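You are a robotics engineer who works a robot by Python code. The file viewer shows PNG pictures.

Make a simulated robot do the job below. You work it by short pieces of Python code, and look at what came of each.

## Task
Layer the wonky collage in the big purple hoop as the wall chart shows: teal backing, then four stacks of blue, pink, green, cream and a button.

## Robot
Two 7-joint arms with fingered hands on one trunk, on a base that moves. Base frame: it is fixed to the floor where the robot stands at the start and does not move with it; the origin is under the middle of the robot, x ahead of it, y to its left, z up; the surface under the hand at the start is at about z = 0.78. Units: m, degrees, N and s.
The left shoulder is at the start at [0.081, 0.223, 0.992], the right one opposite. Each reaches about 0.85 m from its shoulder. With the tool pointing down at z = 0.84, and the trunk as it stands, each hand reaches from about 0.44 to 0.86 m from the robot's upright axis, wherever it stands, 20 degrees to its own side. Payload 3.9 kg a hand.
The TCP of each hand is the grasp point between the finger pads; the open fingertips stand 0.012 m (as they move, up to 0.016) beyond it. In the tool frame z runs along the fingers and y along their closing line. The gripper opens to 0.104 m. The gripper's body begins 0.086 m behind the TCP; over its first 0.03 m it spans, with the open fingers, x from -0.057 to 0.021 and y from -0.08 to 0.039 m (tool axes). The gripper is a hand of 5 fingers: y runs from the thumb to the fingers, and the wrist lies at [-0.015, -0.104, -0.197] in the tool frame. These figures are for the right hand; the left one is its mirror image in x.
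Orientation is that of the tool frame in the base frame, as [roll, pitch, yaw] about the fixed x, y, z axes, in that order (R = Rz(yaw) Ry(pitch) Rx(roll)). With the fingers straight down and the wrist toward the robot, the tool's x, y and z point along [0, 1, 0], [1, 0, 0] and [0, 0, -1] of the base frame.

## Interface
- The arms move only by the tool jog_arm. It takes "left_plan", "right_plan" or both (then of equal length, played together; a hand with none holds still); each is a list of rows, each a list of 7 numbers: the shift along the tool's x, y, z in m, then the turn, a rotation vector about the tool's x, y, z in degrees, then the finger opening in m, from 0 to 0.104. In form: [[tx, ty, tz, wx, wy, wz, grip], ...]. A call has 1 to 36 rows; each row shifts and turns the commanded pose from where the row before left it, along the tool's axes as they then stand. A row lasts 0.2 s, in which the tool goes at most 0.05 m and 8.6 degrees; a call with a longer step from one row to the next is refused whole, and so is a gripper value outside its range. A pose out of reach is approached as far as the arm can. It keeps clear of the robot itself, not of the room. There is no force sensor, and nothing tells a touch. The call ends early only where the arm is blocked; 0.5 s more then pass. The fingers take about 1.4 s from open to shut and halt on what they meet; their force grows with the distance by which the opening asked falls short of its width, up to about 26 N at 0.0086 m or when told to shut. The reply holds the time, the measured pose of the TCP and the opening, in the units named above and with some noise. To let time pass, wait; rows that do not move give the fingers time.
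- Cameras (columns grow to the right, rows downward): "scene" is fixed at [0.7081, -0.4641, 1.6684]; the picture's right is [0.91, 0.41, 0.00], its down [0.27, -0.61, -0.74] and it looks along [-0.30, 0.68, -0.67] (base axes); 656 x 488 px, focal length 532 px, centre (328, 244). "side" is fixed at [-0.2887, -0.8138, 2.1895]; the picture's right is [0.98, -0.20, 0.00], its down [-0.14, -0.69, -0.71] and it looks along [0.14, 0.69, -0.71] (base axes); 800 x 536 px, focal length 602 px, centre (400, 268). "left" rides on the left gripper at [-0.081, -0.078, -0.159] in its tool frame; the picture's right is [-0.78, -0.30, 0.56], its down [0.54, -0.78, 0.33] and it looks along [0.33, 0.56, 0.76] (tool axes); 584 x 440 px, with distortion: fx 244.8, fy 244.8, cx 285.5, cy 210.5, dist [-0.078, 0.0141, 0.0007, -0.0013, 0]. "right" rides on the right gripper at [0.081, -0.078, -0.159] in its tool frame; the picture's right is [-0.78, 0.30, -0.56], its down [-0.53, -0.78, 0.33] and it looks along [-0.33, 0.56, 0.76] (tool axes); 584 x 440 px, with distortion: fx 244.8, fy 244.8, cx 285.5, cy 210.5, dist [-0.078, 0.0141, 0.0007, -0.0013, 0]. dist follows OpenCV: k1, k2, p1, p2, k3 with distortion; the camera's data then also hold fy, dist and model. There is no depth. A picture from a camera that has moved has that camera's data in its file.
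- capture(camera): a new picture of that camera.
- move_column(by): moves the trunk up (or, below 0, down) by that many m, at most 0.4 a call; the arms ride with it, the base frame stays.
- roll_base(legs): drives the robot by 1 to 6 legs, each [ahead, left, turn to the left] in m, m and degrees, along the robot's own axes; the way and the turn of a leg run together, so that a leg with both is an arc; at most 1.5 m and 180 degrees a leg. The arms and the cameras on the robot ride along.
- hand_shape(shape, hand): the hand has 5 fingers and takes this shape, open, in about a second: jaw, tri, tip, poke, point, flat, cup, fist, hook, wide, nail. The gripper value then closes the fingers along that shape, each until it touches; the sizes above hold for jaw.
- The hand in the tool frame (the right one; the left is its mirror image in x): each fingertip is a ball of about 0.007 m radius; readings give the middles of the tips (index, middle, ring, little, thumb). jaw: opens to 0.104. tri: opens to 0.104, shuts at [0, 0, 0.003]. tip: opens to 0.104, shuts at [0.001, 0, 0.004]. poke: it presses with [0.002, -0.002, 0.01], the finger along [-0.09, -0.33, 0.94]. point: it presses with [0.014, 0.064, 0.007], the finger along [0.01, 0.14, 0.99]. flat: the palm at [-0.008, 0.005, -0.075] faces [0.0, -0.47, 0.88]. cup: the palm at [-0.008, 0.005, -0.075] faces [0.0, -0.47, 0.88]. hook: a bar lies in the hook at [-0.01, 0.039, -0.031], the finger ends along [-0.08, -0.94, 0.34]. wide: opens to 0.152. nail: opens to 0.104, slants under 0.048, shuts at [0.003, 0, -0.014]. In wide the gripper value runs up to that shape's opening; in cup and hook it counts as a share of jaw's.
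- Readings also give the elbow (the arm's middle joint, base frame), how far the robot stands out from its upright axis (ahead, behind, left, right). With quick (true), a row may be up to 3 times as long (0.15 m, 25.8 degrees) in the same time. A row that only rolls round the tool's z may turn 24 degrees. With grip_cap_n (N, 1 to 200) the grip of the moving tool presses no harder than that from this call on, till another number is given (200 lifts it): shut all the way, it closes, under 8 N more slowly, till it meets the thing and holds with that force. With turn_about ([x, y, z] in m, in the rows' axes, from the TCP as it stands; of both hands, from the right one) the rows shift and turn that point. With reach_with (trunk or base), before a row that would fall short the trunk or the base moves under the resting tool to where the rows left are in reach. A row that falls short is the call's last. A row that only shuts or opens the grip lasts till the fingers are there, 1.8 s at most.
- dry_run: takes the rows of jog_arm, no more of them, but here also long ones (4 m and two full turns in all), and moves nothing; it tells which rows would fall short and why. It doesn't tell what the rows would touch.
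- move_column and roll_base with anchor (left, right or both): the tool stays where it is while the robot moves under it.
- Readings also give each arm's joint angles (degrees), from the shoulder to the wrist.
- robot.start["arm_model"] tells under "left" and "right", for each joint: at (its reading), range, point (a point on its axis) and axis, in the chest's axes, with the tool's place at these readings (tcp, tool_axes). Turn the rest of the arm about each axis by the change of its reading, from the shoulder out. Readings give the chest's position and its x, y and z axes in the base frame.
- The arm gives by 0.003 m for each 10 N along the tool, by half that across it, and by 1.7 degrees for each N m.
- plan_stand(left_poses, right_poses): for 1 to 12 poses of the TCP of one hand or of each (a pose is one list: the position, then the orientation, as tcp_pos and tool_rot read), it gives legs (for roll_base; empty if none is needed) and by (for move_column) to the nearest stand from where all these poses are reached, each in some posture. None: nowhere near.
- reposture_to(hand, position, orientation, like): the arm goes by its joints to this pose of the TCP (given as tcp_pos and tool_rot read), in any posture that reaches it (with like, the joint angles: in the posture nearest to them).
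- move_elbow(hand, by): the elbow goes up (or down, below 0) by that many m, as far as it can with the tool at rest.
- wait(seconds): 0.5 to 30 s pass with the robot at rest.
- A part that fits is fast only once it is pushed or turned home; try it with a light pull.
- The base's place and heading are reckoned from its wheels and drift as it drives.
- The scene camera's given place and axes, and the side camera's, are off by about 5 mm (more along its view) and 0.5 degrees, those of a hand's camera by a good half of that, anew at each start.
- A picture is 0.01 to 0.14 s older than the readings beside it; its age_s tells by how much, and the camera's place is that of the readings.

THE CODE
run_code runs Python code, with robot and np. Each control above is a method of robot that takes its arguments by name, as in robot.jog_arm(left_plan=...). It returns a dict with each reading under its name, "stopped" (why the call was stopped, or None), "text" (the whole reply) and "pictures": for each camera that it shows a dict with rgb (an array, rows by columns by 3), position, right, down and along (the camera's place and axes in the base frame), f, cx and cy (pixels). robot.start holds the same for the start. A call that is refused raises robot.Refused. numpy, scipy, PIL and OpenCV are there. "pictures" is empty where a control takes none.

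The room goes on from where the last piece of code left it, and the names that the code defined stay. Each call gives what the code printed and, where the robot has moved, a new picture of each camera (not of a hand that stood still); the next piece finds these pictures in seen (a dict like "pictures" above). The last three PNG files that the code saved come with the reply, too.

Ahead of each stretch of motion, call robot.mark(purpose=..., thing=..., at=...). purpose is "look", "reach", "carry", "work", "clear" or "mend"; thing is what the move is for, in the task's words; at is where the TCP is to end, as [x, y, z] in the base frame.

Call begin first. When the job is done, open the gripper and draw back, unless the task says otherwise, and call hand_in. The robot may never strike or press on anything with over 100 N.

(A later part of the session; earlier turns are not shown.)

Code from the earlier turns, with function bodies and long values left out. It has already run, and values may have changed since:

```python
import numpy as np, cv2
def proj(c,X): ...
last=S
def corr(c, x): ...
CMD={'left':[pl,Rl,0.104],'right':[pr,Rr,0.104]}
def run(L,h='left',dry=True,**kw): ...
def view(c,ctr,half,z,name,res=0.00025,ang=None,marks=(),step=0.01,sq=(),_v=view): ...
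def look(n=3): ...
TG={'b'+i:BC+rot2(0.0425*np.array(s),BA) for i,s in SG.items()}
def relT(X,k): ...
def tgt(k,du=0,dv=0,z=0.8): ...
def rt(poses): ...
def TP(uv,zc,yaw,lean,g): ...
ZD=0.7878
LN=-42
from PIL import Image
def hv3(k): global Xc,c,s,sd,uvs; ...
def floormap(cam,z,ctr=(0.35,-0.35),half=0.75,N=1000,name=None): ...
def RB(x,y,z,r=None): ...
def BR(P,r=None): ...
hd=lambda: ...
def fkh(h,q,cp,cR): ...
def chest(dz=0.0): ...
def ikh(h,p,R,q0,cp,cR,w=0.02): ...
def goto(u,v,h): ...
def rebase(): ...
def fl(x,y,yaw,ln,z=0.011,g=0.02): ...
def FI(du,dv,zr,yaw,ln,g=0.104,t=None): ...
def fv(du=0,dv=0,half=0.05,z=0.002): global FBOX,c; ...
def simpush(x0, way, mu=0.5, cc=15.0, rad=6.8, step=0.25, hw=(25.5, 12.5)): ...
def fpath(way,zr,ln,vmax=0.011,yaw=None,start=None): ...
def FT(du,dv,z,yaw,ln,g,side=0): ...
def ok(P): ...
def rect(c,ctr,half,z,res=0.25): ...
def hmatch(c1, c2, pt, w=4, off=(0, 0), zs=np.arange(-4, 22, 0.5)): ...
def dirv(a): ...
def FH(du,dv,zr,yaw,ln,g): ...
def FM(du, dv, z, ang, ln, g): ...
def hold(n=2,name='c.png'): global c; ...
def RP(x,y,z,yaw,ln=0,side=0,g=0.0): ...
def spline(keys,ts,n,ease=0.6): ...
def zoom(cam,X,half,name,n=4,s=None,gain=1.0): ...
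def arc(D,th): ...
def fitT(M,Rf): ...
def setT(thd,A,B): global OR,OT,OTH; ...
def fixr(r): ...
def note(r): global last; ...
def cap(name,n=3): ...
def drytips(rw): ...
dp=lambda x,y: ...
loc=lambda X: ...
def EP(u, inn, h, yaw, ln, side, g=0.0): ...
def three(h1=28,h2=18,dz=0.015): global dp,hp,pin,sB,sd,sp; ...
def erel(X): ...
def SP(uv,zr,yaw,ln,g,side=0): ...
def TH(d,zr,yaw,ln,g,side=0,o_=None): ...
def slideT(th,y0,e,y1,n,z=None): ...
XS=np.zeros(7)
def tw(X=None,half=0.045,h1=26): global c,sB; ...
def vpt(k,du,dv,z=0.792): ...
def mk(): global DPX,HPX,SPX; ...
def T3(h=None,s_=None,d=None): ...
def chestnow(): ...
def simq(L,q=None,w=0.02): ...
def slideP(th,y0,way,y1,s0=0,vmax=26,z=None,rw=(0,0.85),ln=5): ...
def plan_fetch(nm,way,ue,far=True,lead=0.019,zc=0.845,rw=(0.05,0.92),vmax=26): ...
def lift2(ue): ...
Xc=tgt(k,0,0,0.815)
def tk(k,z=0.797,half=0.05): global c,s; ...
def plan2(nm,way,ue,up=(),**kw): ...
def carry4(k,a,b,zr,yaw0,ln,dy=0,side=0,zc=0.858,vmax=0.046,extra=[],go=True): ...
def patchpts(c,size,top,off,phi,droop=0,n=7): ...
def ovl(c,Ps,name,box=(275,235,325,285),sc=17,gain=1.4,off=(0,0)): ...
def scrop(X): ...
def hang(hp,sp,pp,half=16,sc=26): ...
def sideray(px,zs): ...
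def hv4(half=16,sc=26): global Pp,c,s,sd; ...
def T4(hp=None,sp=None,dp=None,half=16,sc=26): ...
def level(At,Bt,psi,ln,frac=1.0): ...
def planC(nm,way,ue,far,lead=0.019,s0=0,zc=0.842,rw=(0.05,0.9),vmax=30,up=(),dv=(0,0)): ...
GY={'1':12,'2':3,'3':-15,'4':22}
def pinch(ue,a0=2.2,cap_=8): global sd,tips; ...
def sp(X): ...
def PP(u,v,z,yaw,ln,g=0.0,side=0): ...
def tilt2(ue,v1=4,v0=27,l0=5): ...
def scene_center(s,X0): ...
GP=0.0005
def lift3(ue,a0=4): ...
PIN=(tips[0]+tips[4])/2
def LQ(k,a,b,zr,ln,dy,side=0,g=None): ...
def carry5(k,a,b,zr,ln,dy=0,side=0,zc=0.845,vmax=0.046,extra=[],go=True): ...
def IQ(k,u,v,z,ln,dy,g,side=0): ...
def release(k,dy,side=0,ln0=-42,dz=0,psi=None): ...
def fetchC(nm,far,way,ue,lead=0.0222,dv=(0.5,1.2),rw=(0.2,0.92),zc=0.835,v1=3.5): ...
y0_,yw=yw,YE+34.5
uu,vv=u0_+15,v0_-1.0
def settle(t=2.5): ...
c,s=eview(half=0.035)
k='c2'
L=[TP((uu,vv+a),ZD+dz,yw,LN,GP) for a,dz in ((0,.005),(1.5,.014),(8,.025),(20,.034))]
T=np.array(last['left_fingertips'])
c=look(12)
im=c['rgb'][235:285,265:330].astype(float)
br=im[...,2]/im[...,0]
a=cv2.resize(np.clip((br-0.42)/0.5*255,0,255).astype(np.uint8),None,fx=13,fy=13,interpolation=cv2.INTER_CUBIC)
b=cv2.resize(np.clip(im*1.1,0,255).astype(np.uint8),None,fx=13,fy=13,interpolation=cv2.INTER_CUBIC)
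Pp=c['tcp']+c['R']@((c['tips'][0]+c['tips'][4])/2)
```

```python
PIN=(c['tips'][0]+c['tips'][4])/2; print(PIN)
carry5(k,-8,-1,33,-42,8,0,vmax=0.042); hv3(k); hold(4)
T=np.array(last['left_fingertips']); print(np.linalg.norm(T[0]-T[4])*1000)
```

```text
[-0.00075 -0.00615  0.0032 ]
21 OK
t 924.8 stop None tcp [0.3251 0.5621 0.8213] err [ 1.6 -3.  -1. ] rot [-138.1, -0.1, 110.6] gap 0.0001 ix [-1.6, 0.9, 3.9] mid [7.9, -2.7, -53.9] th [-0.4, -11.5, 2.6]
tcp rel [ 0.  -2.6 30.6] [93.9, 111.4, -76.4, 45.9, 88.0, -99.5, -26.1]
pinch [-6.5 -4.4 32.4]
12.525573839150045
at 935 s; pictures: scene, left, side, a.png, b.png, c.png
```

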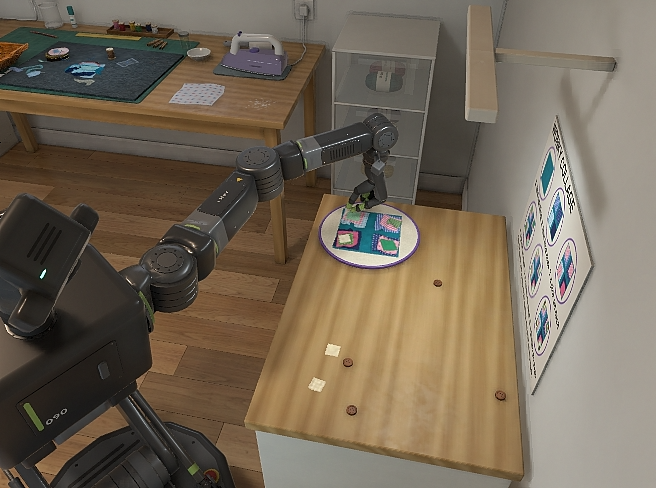

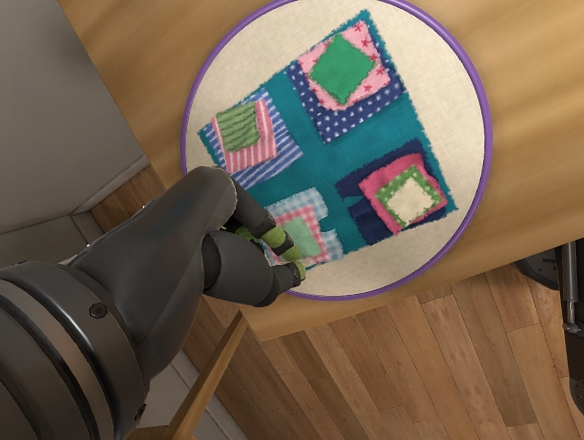

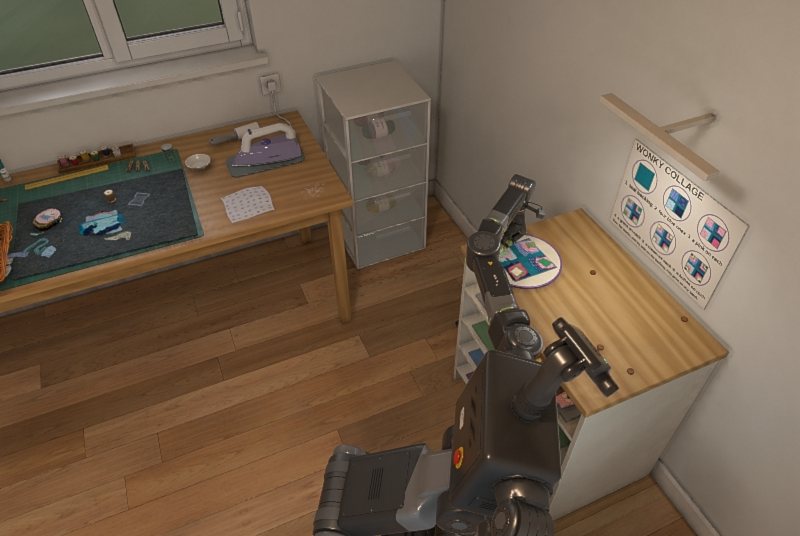

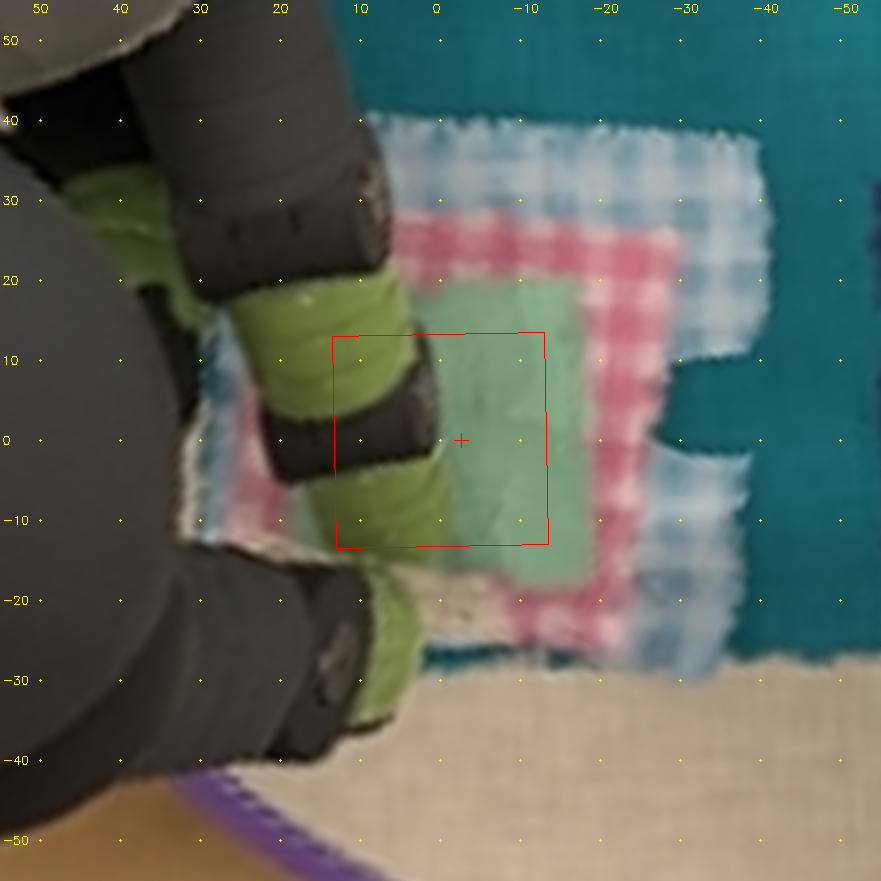

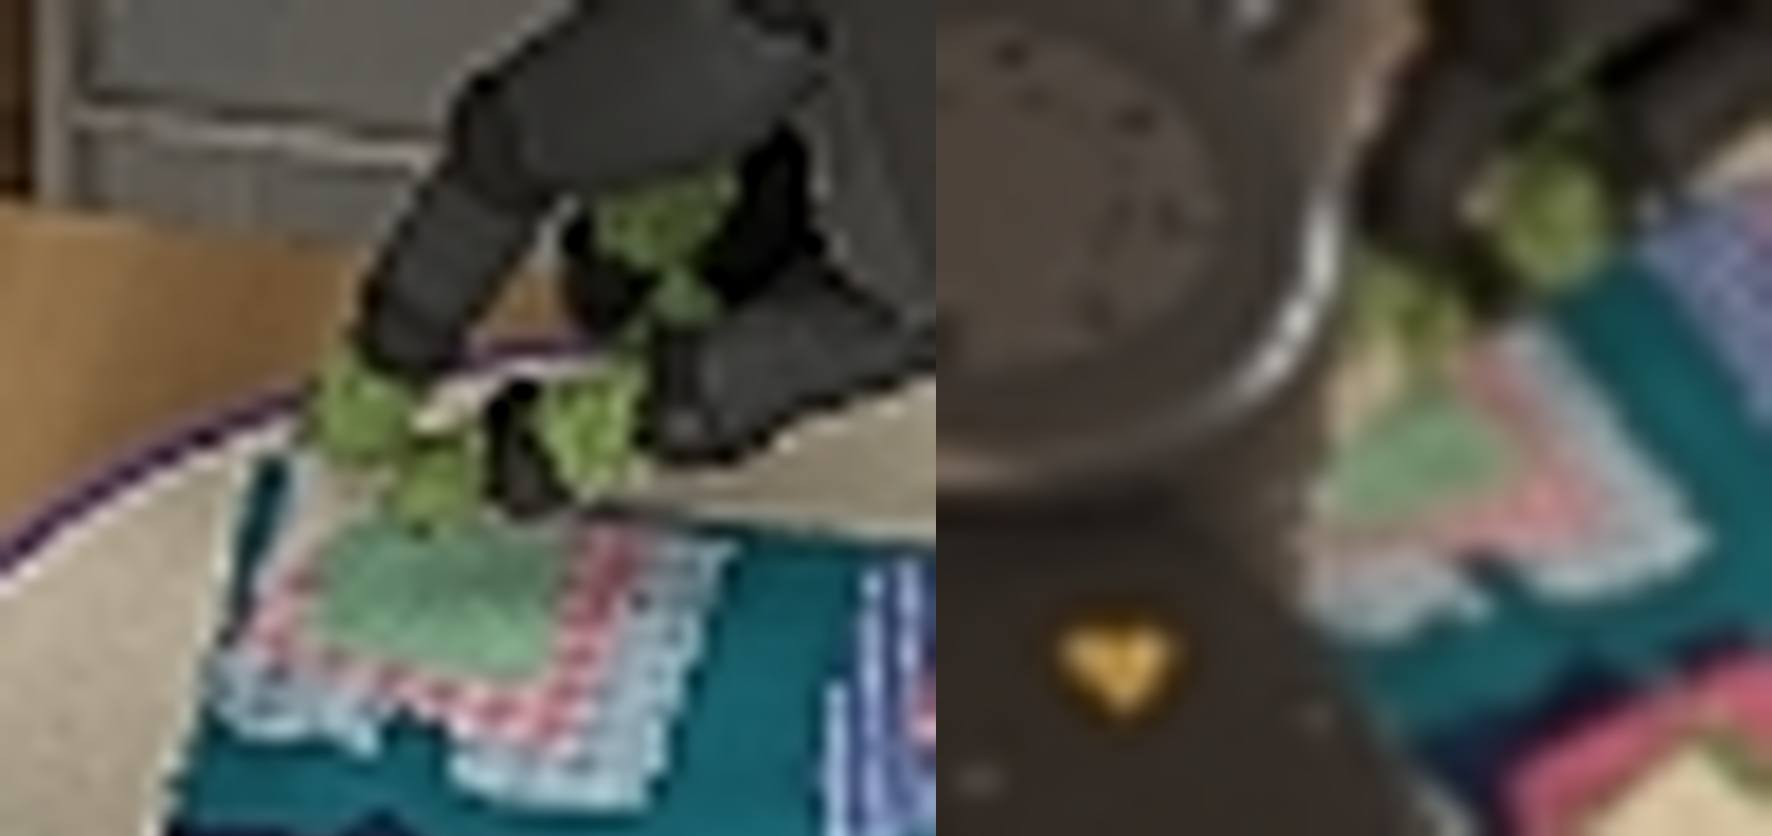

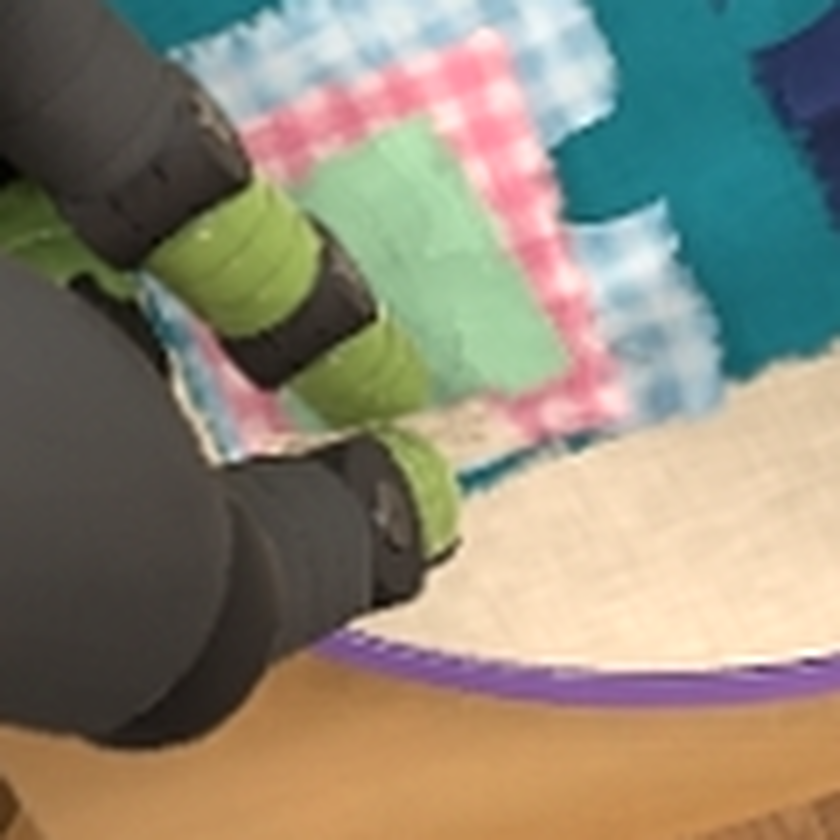

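```python
mk()
print('A',T3((-25,-10),(280,570),(1333,452)))
print('A hs',T3((-25,-10),(280,570)))
print('A hd',T3((-25,-10),None,(1333,452)))
print('B',T3((-17.5,-6),(385,505),(1400,395)))
print('L',T3((-12.5,23),(440,385)))
print('L2',T3((-12.5,23),(300,420)))
im=s['rgb'].astype(float); u=proj(corr(s,XS),Xc).round().astype(int)-[26,24]
s2=cap('scene',12); im=s2['rgb'][u[1]+12:u[1]+40,u[0]+8:u[0]+38].astype(float)
Image.fromarray(cv2.resize(np.clip((im-60)*1.8,0,255).astype(np.uint8),None,fx=30,fy=30,interpolation=cv2.INTER_CUBIC)).save('a.png')
```

```text
A ([-18.0, -15.8, 15.6], [[0.8, -1.1], [0.5, -1.2], [-0.2, 0.8]])
A hs ([-20.4, -13.1, 9.8], [[-0.1, -0.9], [-0.2, -0.2]])
A hd ([-17.4, -15.7, 18.8], [[-0.1, 0.1], [0.0, 0.0]])
B ([-6.1, -14.9, 25.8], [[-0.7, -1.9], [-0.6, -0.3], [0.1, -0.0]])
L ([-1.2, 8.4, 30.3], [[-0.1, -0.6], [-0.2, -0.1]])
L2 ([-18.1, 23.7, 4.7], [[1.2, 7.1], [2.1, 1.4]])
at 945 s; pictures: a.png
```

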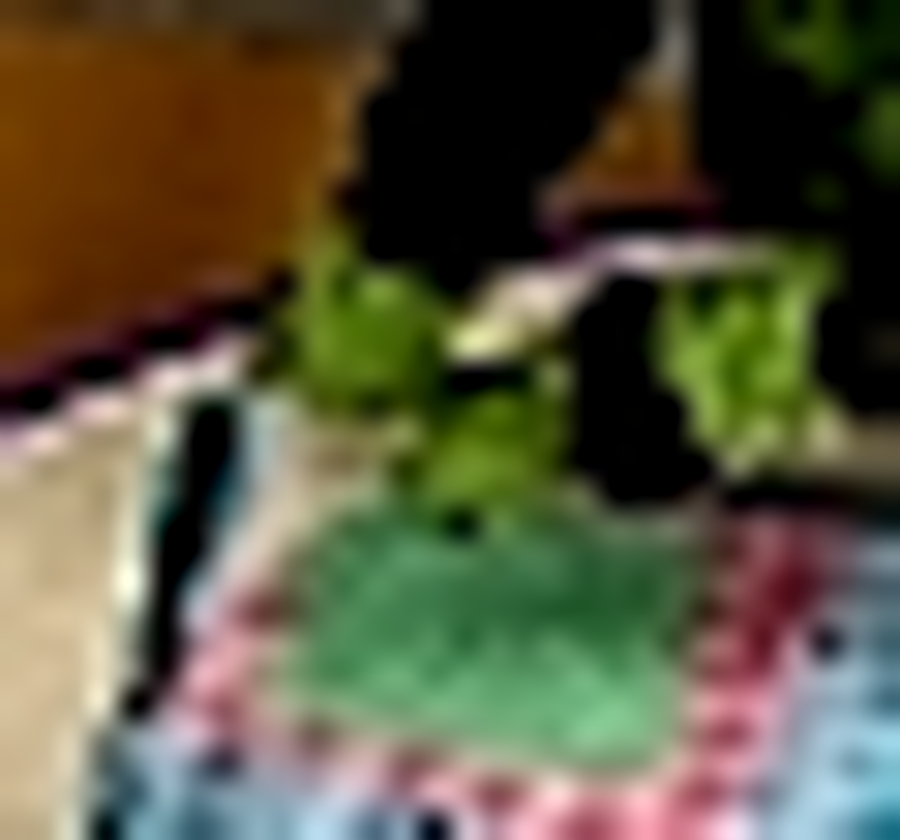

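```python
run([LQ(k,-6,2,27,-42,8),LQ(k,-4.8,2.2,22,-42,8)]); hv3(k)
```

```text
t 950.0 stop None tcp [0.3282 0.5665 0.8103] err [ 2.2 -2.5 -1. ] rot [-138.1, -0.1, 110.6] gap 0.0001 ix [-1.6, 0.9, 3.9] mid [7.9, -2.7, -53.9] th [-0.4, -11.5, 2.6]
tcp rel [ 3.3  0.6 19.8] [94.8, 110.2, -78.9, 43.6, 88.6, -97.9, -27.2]
pinch [-3.2 -1.2 21.6]
at 957 s; pictures: scene, left, side, a.png, c.png, b.png
```

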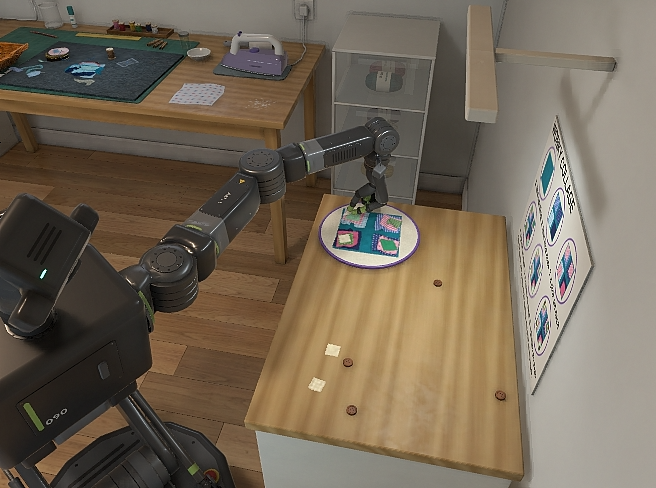

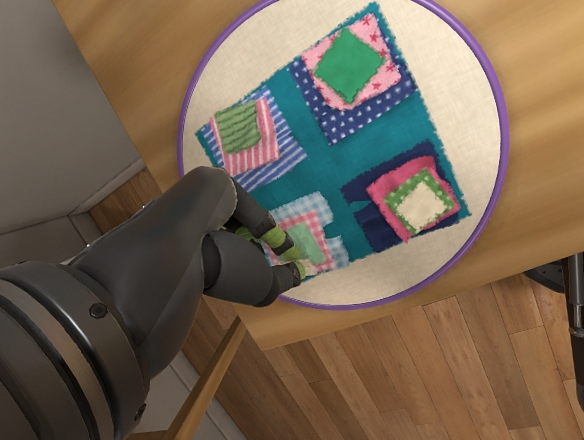

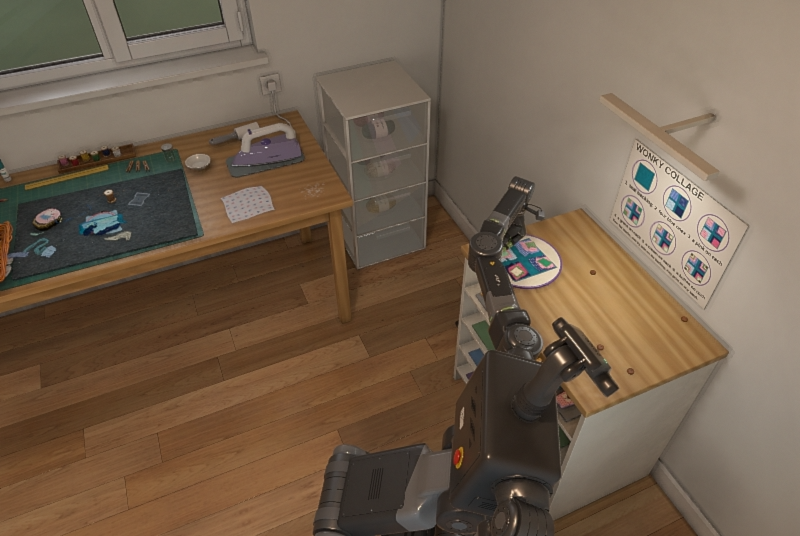

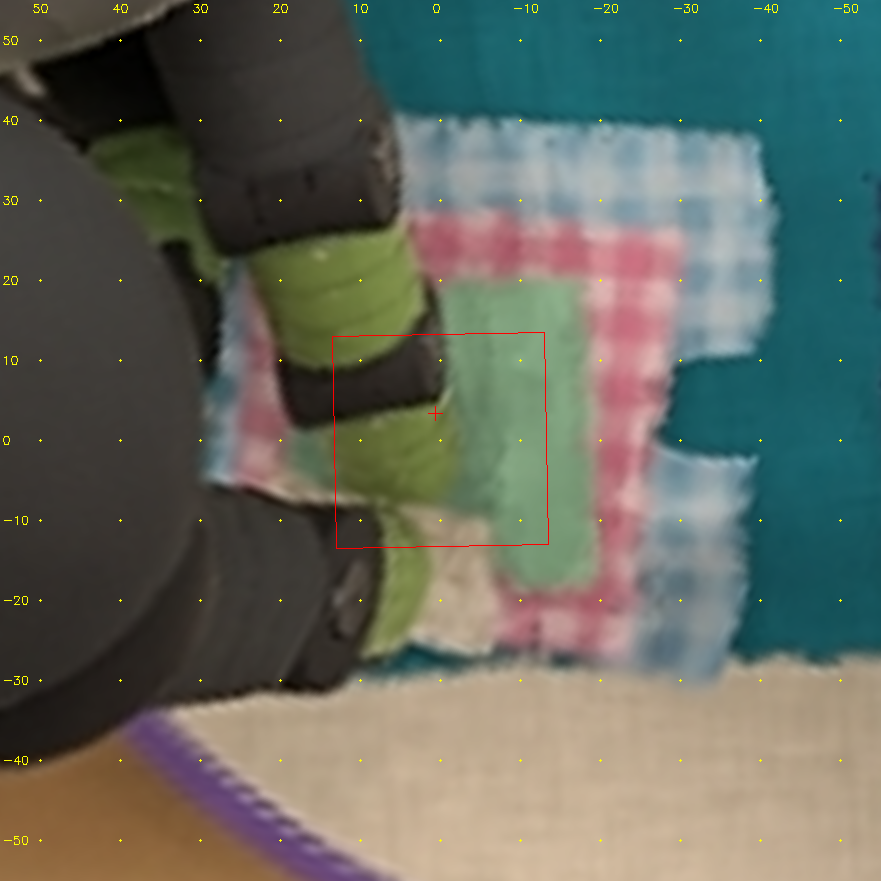

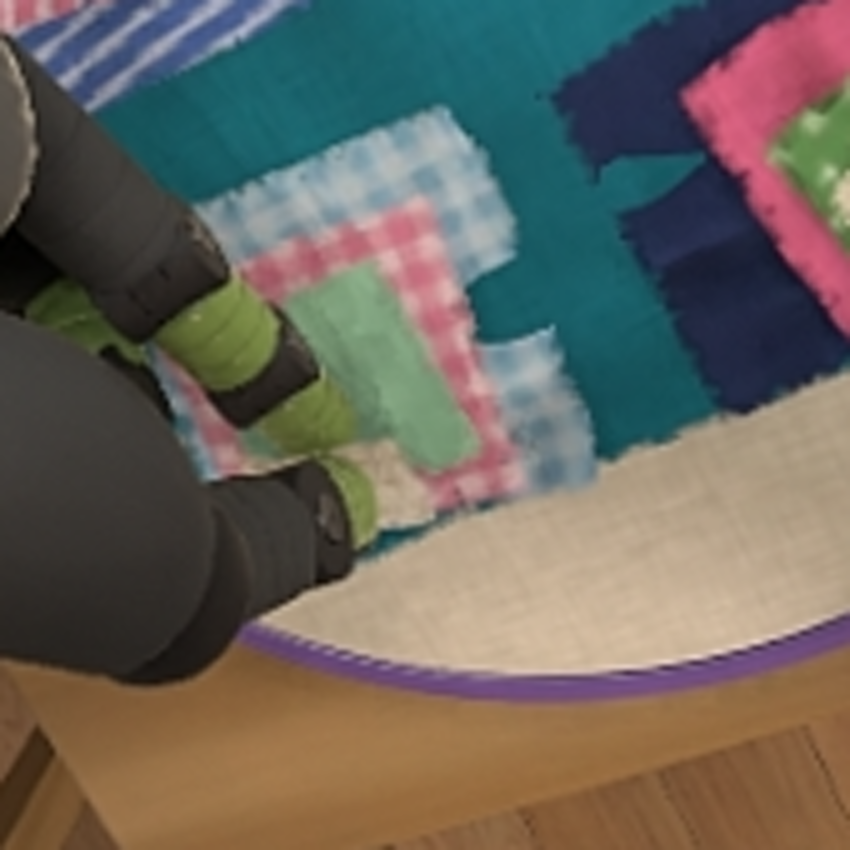

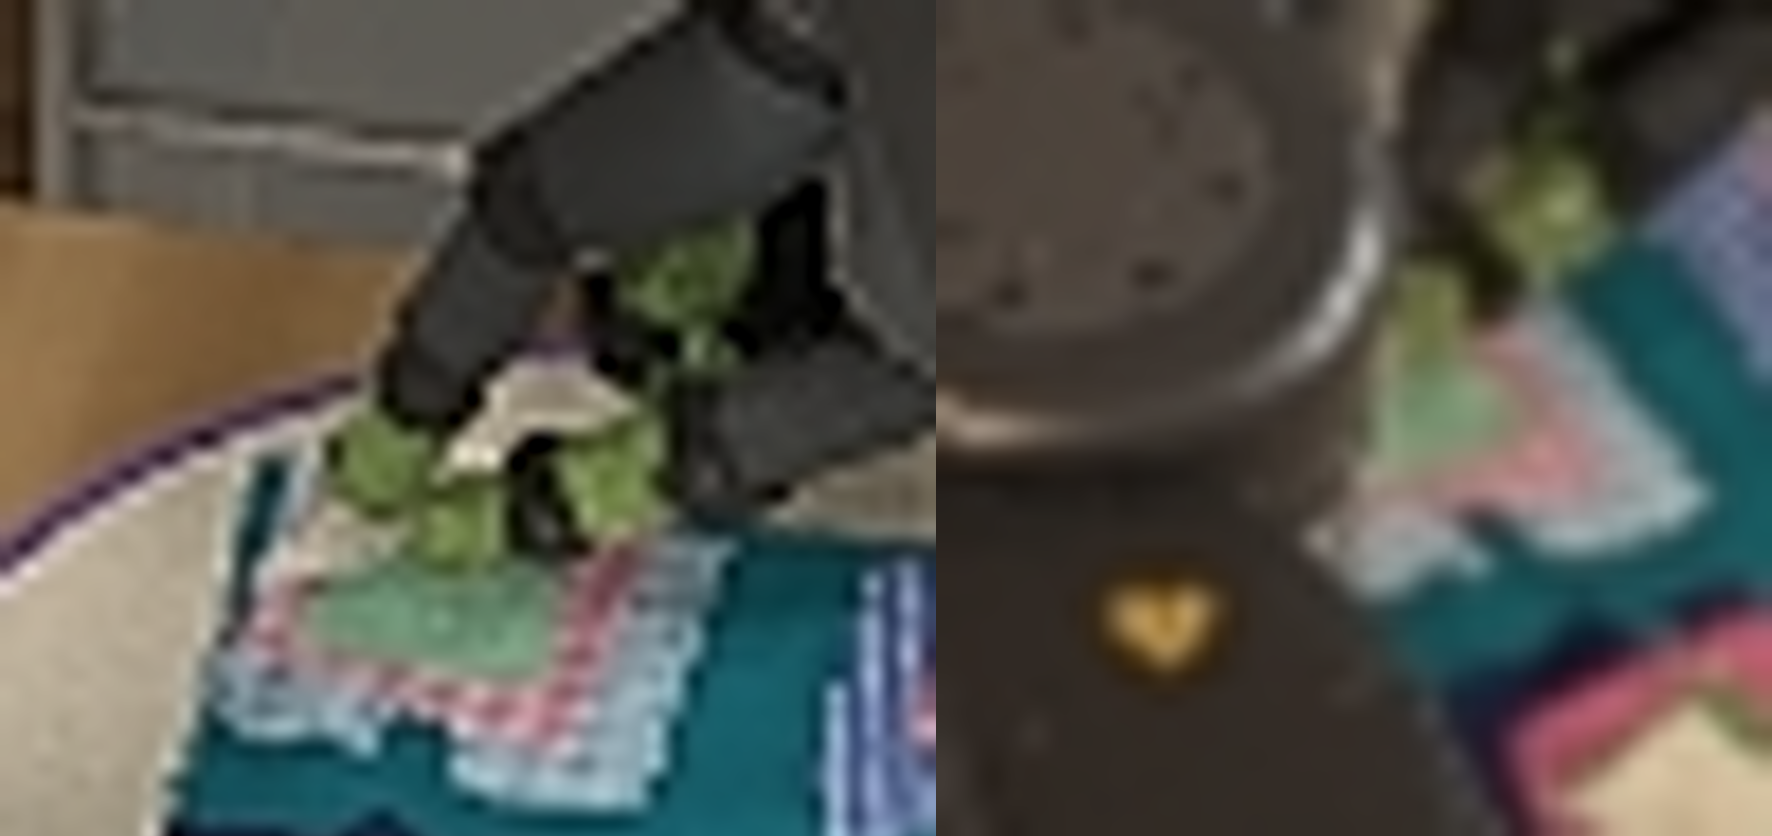

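```python
mk()
print('A',T3((-26.5,-7),(262,585)))
print('B',T3((-9,-6.5),(405,555)))
print('L',T3((-5.5,22),(470,440)))
c=look(10); view(c,tgt(k,-0.008,0.005),0.028,0.797,'a.png',res=0.028/440,marks=[c['tcp']+c['R']@c['tips'][i] for i in (0,4)])
print(relT(c['position'],k),[relT(c['tcp']+c['R']@c['tips'][i],k) for i in (0,4)])
```

```text
A ([-24.2, -8.2, 3.0], [[-0.1, -1.5], [-0.4, -0.3]])
B ([-2.7, -11.5, 14.5], [[-0.2, -1.3], [-0.3, -0.2]])
L ([2.2, 13.0, 17.9], [[-0.2, -1.7], [-0.4, -0.3]])
[ 64.1 -71.8 189.5] [array([ 1.7, -1.3, 16.3]), array([-6.8, -1.4, 25.6])]
at 966 s; pictures: a.png
```

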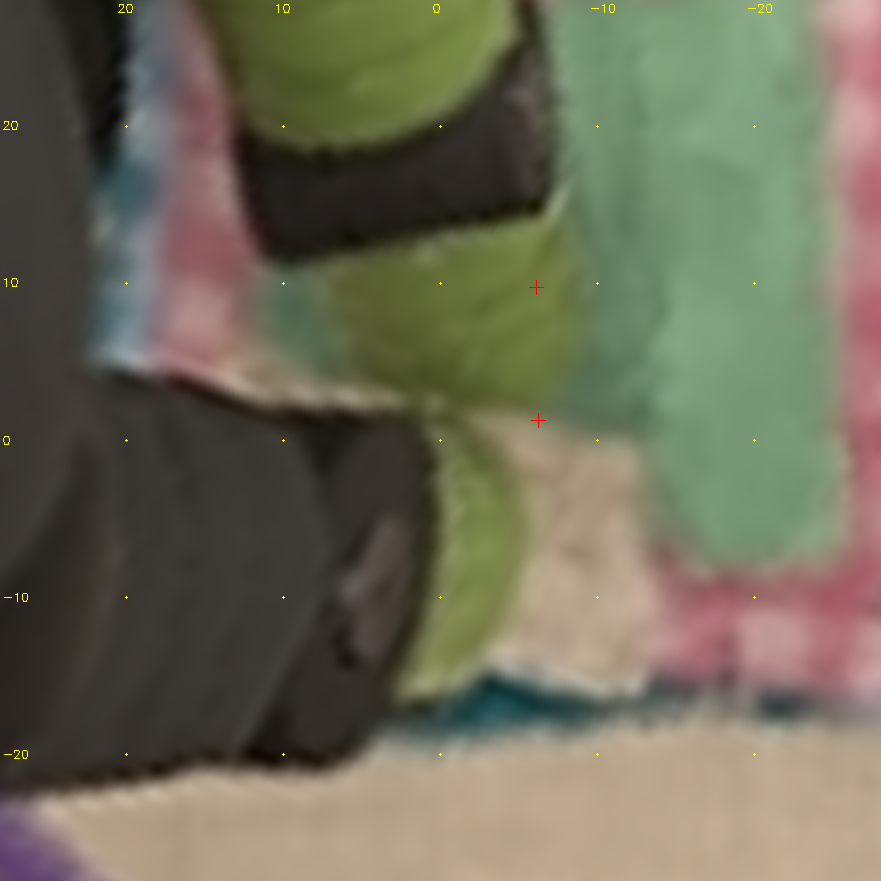

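```python
run([LQ(k,-0.3,1.7,22.5,-42,8),LQ(k,4.4,1.2,22,-42,8)]); hv3(k)
```

```text
t 971.1 stop None tcp [0.3362 0.5667 0.8091] err [ 1.  -3.3 -2.2] rot [-138.1, -0.1, 110.6] gap 0.0001 ix [-1.6, 0.9, 3.9] mid [7.9, -2.7, -53.9] th [-0.4, -11.5, 2.6]
tcp rel [10.4  0.1 18.1] [94.4, 108.5, -78.3, 41.5, 88.2, -97.9, -27.6]
pinch [ 3.9 -1.7 19.8]
at 979 s; pictures: scene, left, side, a.png, c.png, b.png
```

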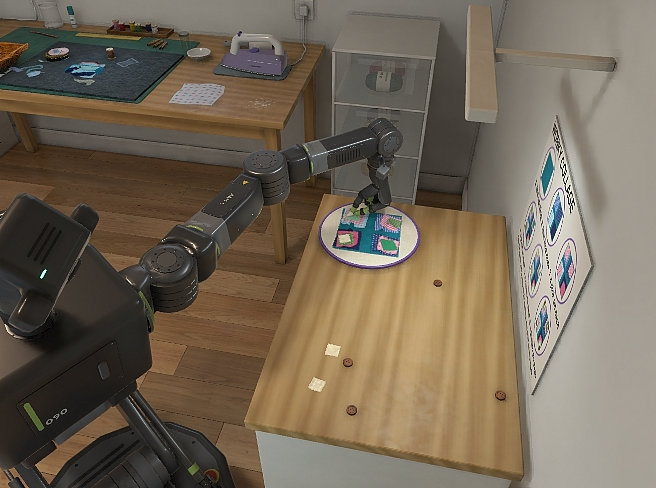

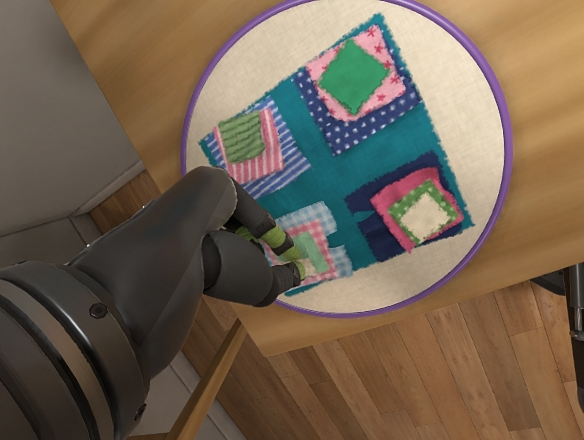

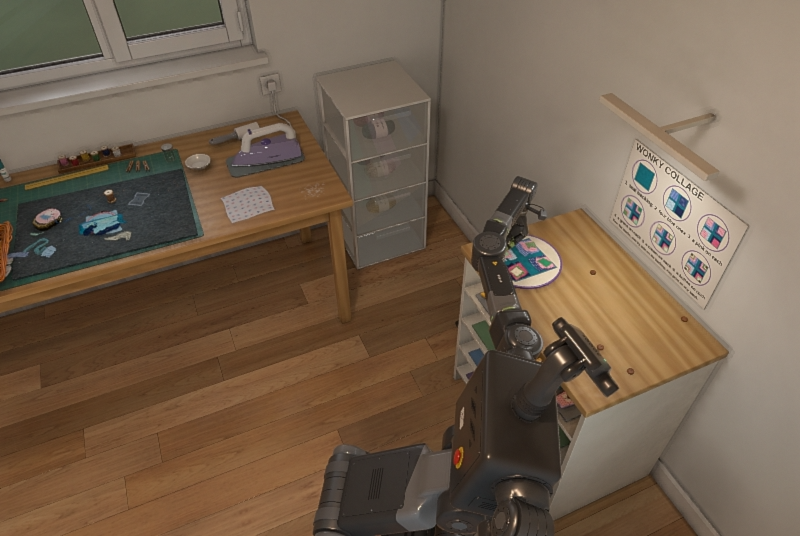

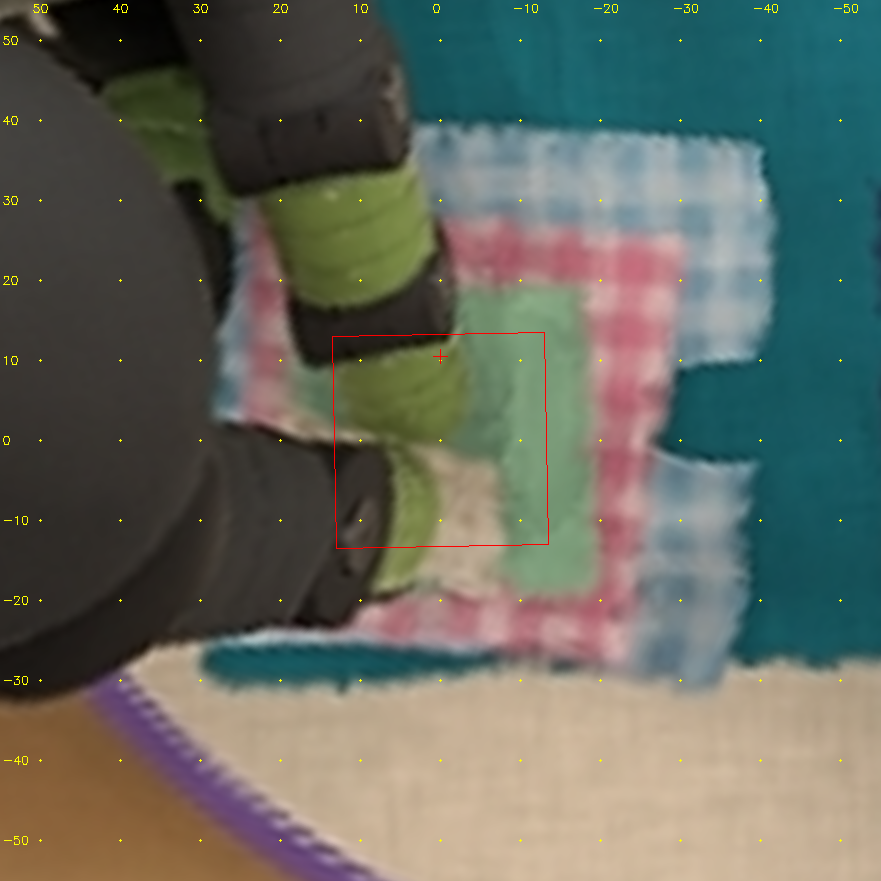

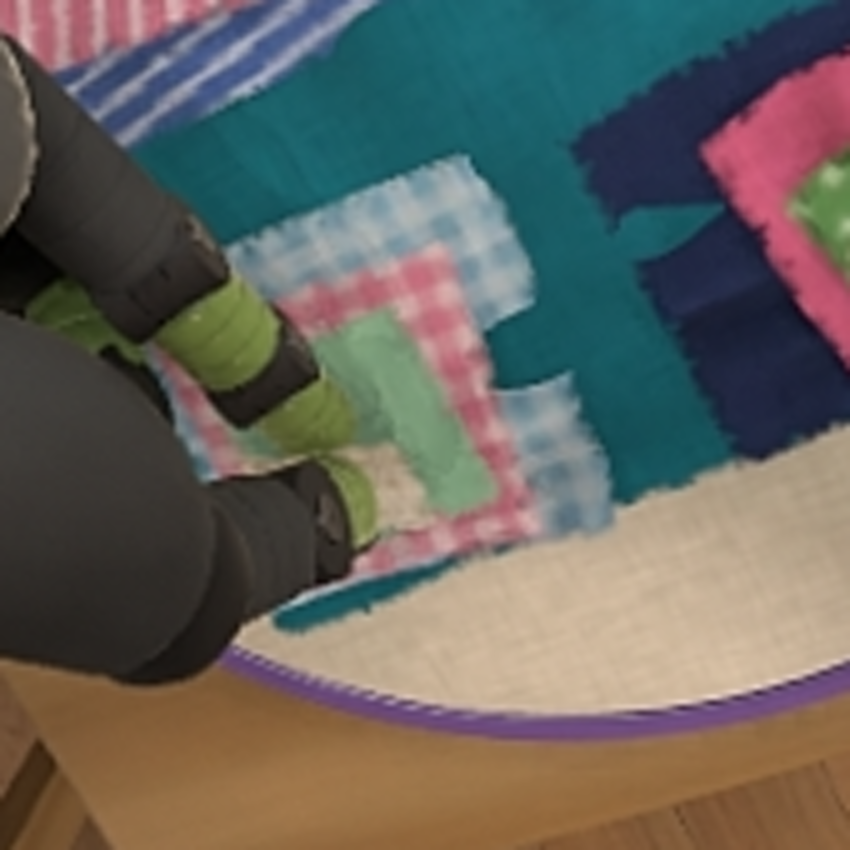

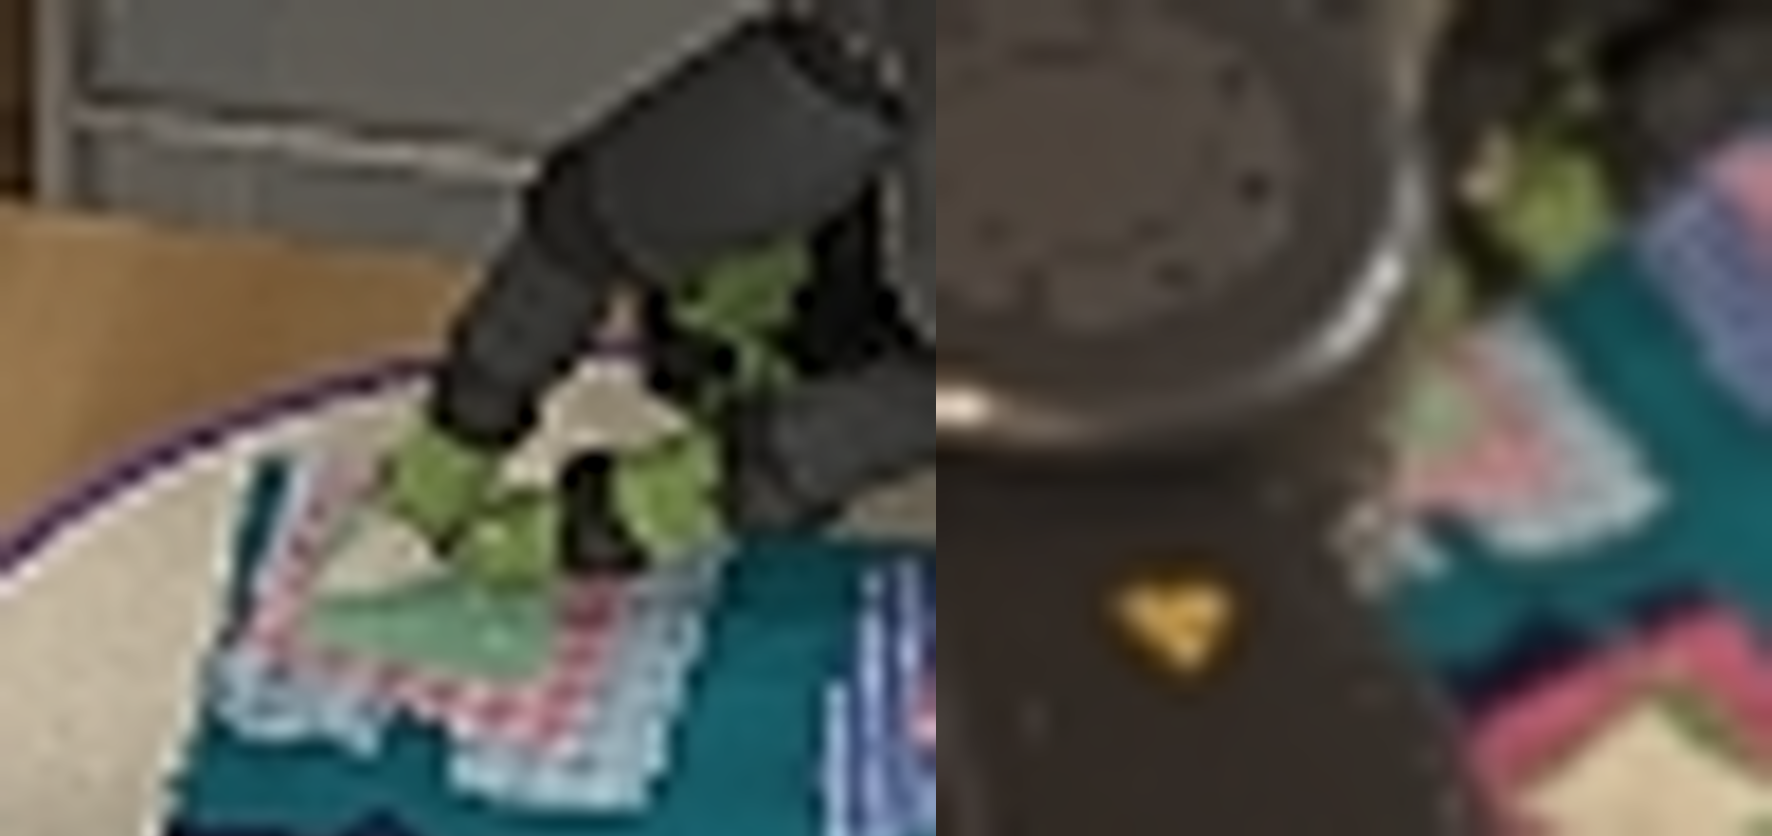

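```python
old=list(CMD['left']); q=LQ(k,8.2,-1.3,22.6,-42,8); CMD['left']=list(q)
L=release(k,8,side=0,dz=0,psi=0); CMD['left']=old
print(rt([q,q]+L))
robot.mark(purpose='carry',thing='cream patch for the second stack',at=[float(x) for x in q[0]])
run([q])
robot.mark(purpose='clear',thing='cream patch on the second stack',at=[float(x) for x in L[-1][0]])
run(L); tk(k,z=0.797,half=0.04)
```

```text
OK
t 984.3 stop None tcp [0.3419 0.5653 0.8093] err [ 2.5 -3.1 -2.6] rot [-138.1, -0.1, 110.6] gap 0.0001 ix [-1.6, 0.9, 3.9] mid [7.9, -2.7, -53.9] th [0.7, -12.0, 3.5]
t 986.7 stop None tcp [0.3463 0.5639 0.8314] err [-0.4 -2.5 -1.6] rot [-176.9, -0.2, 110.6] gap 0.0191 ix [-1.0, 16.8, 4.5] mid [8.6, -2.8, -46.6] th [0.3, -18.0, 2.9]
tcp rel [20.2 -4.8 40.3]
tip 4 [ 2.3 -7.3 31.4]
tip 0 [36.7 -3.3 27.9]
at 987 s; pictures: scene, left, side, a.png, b.png
```

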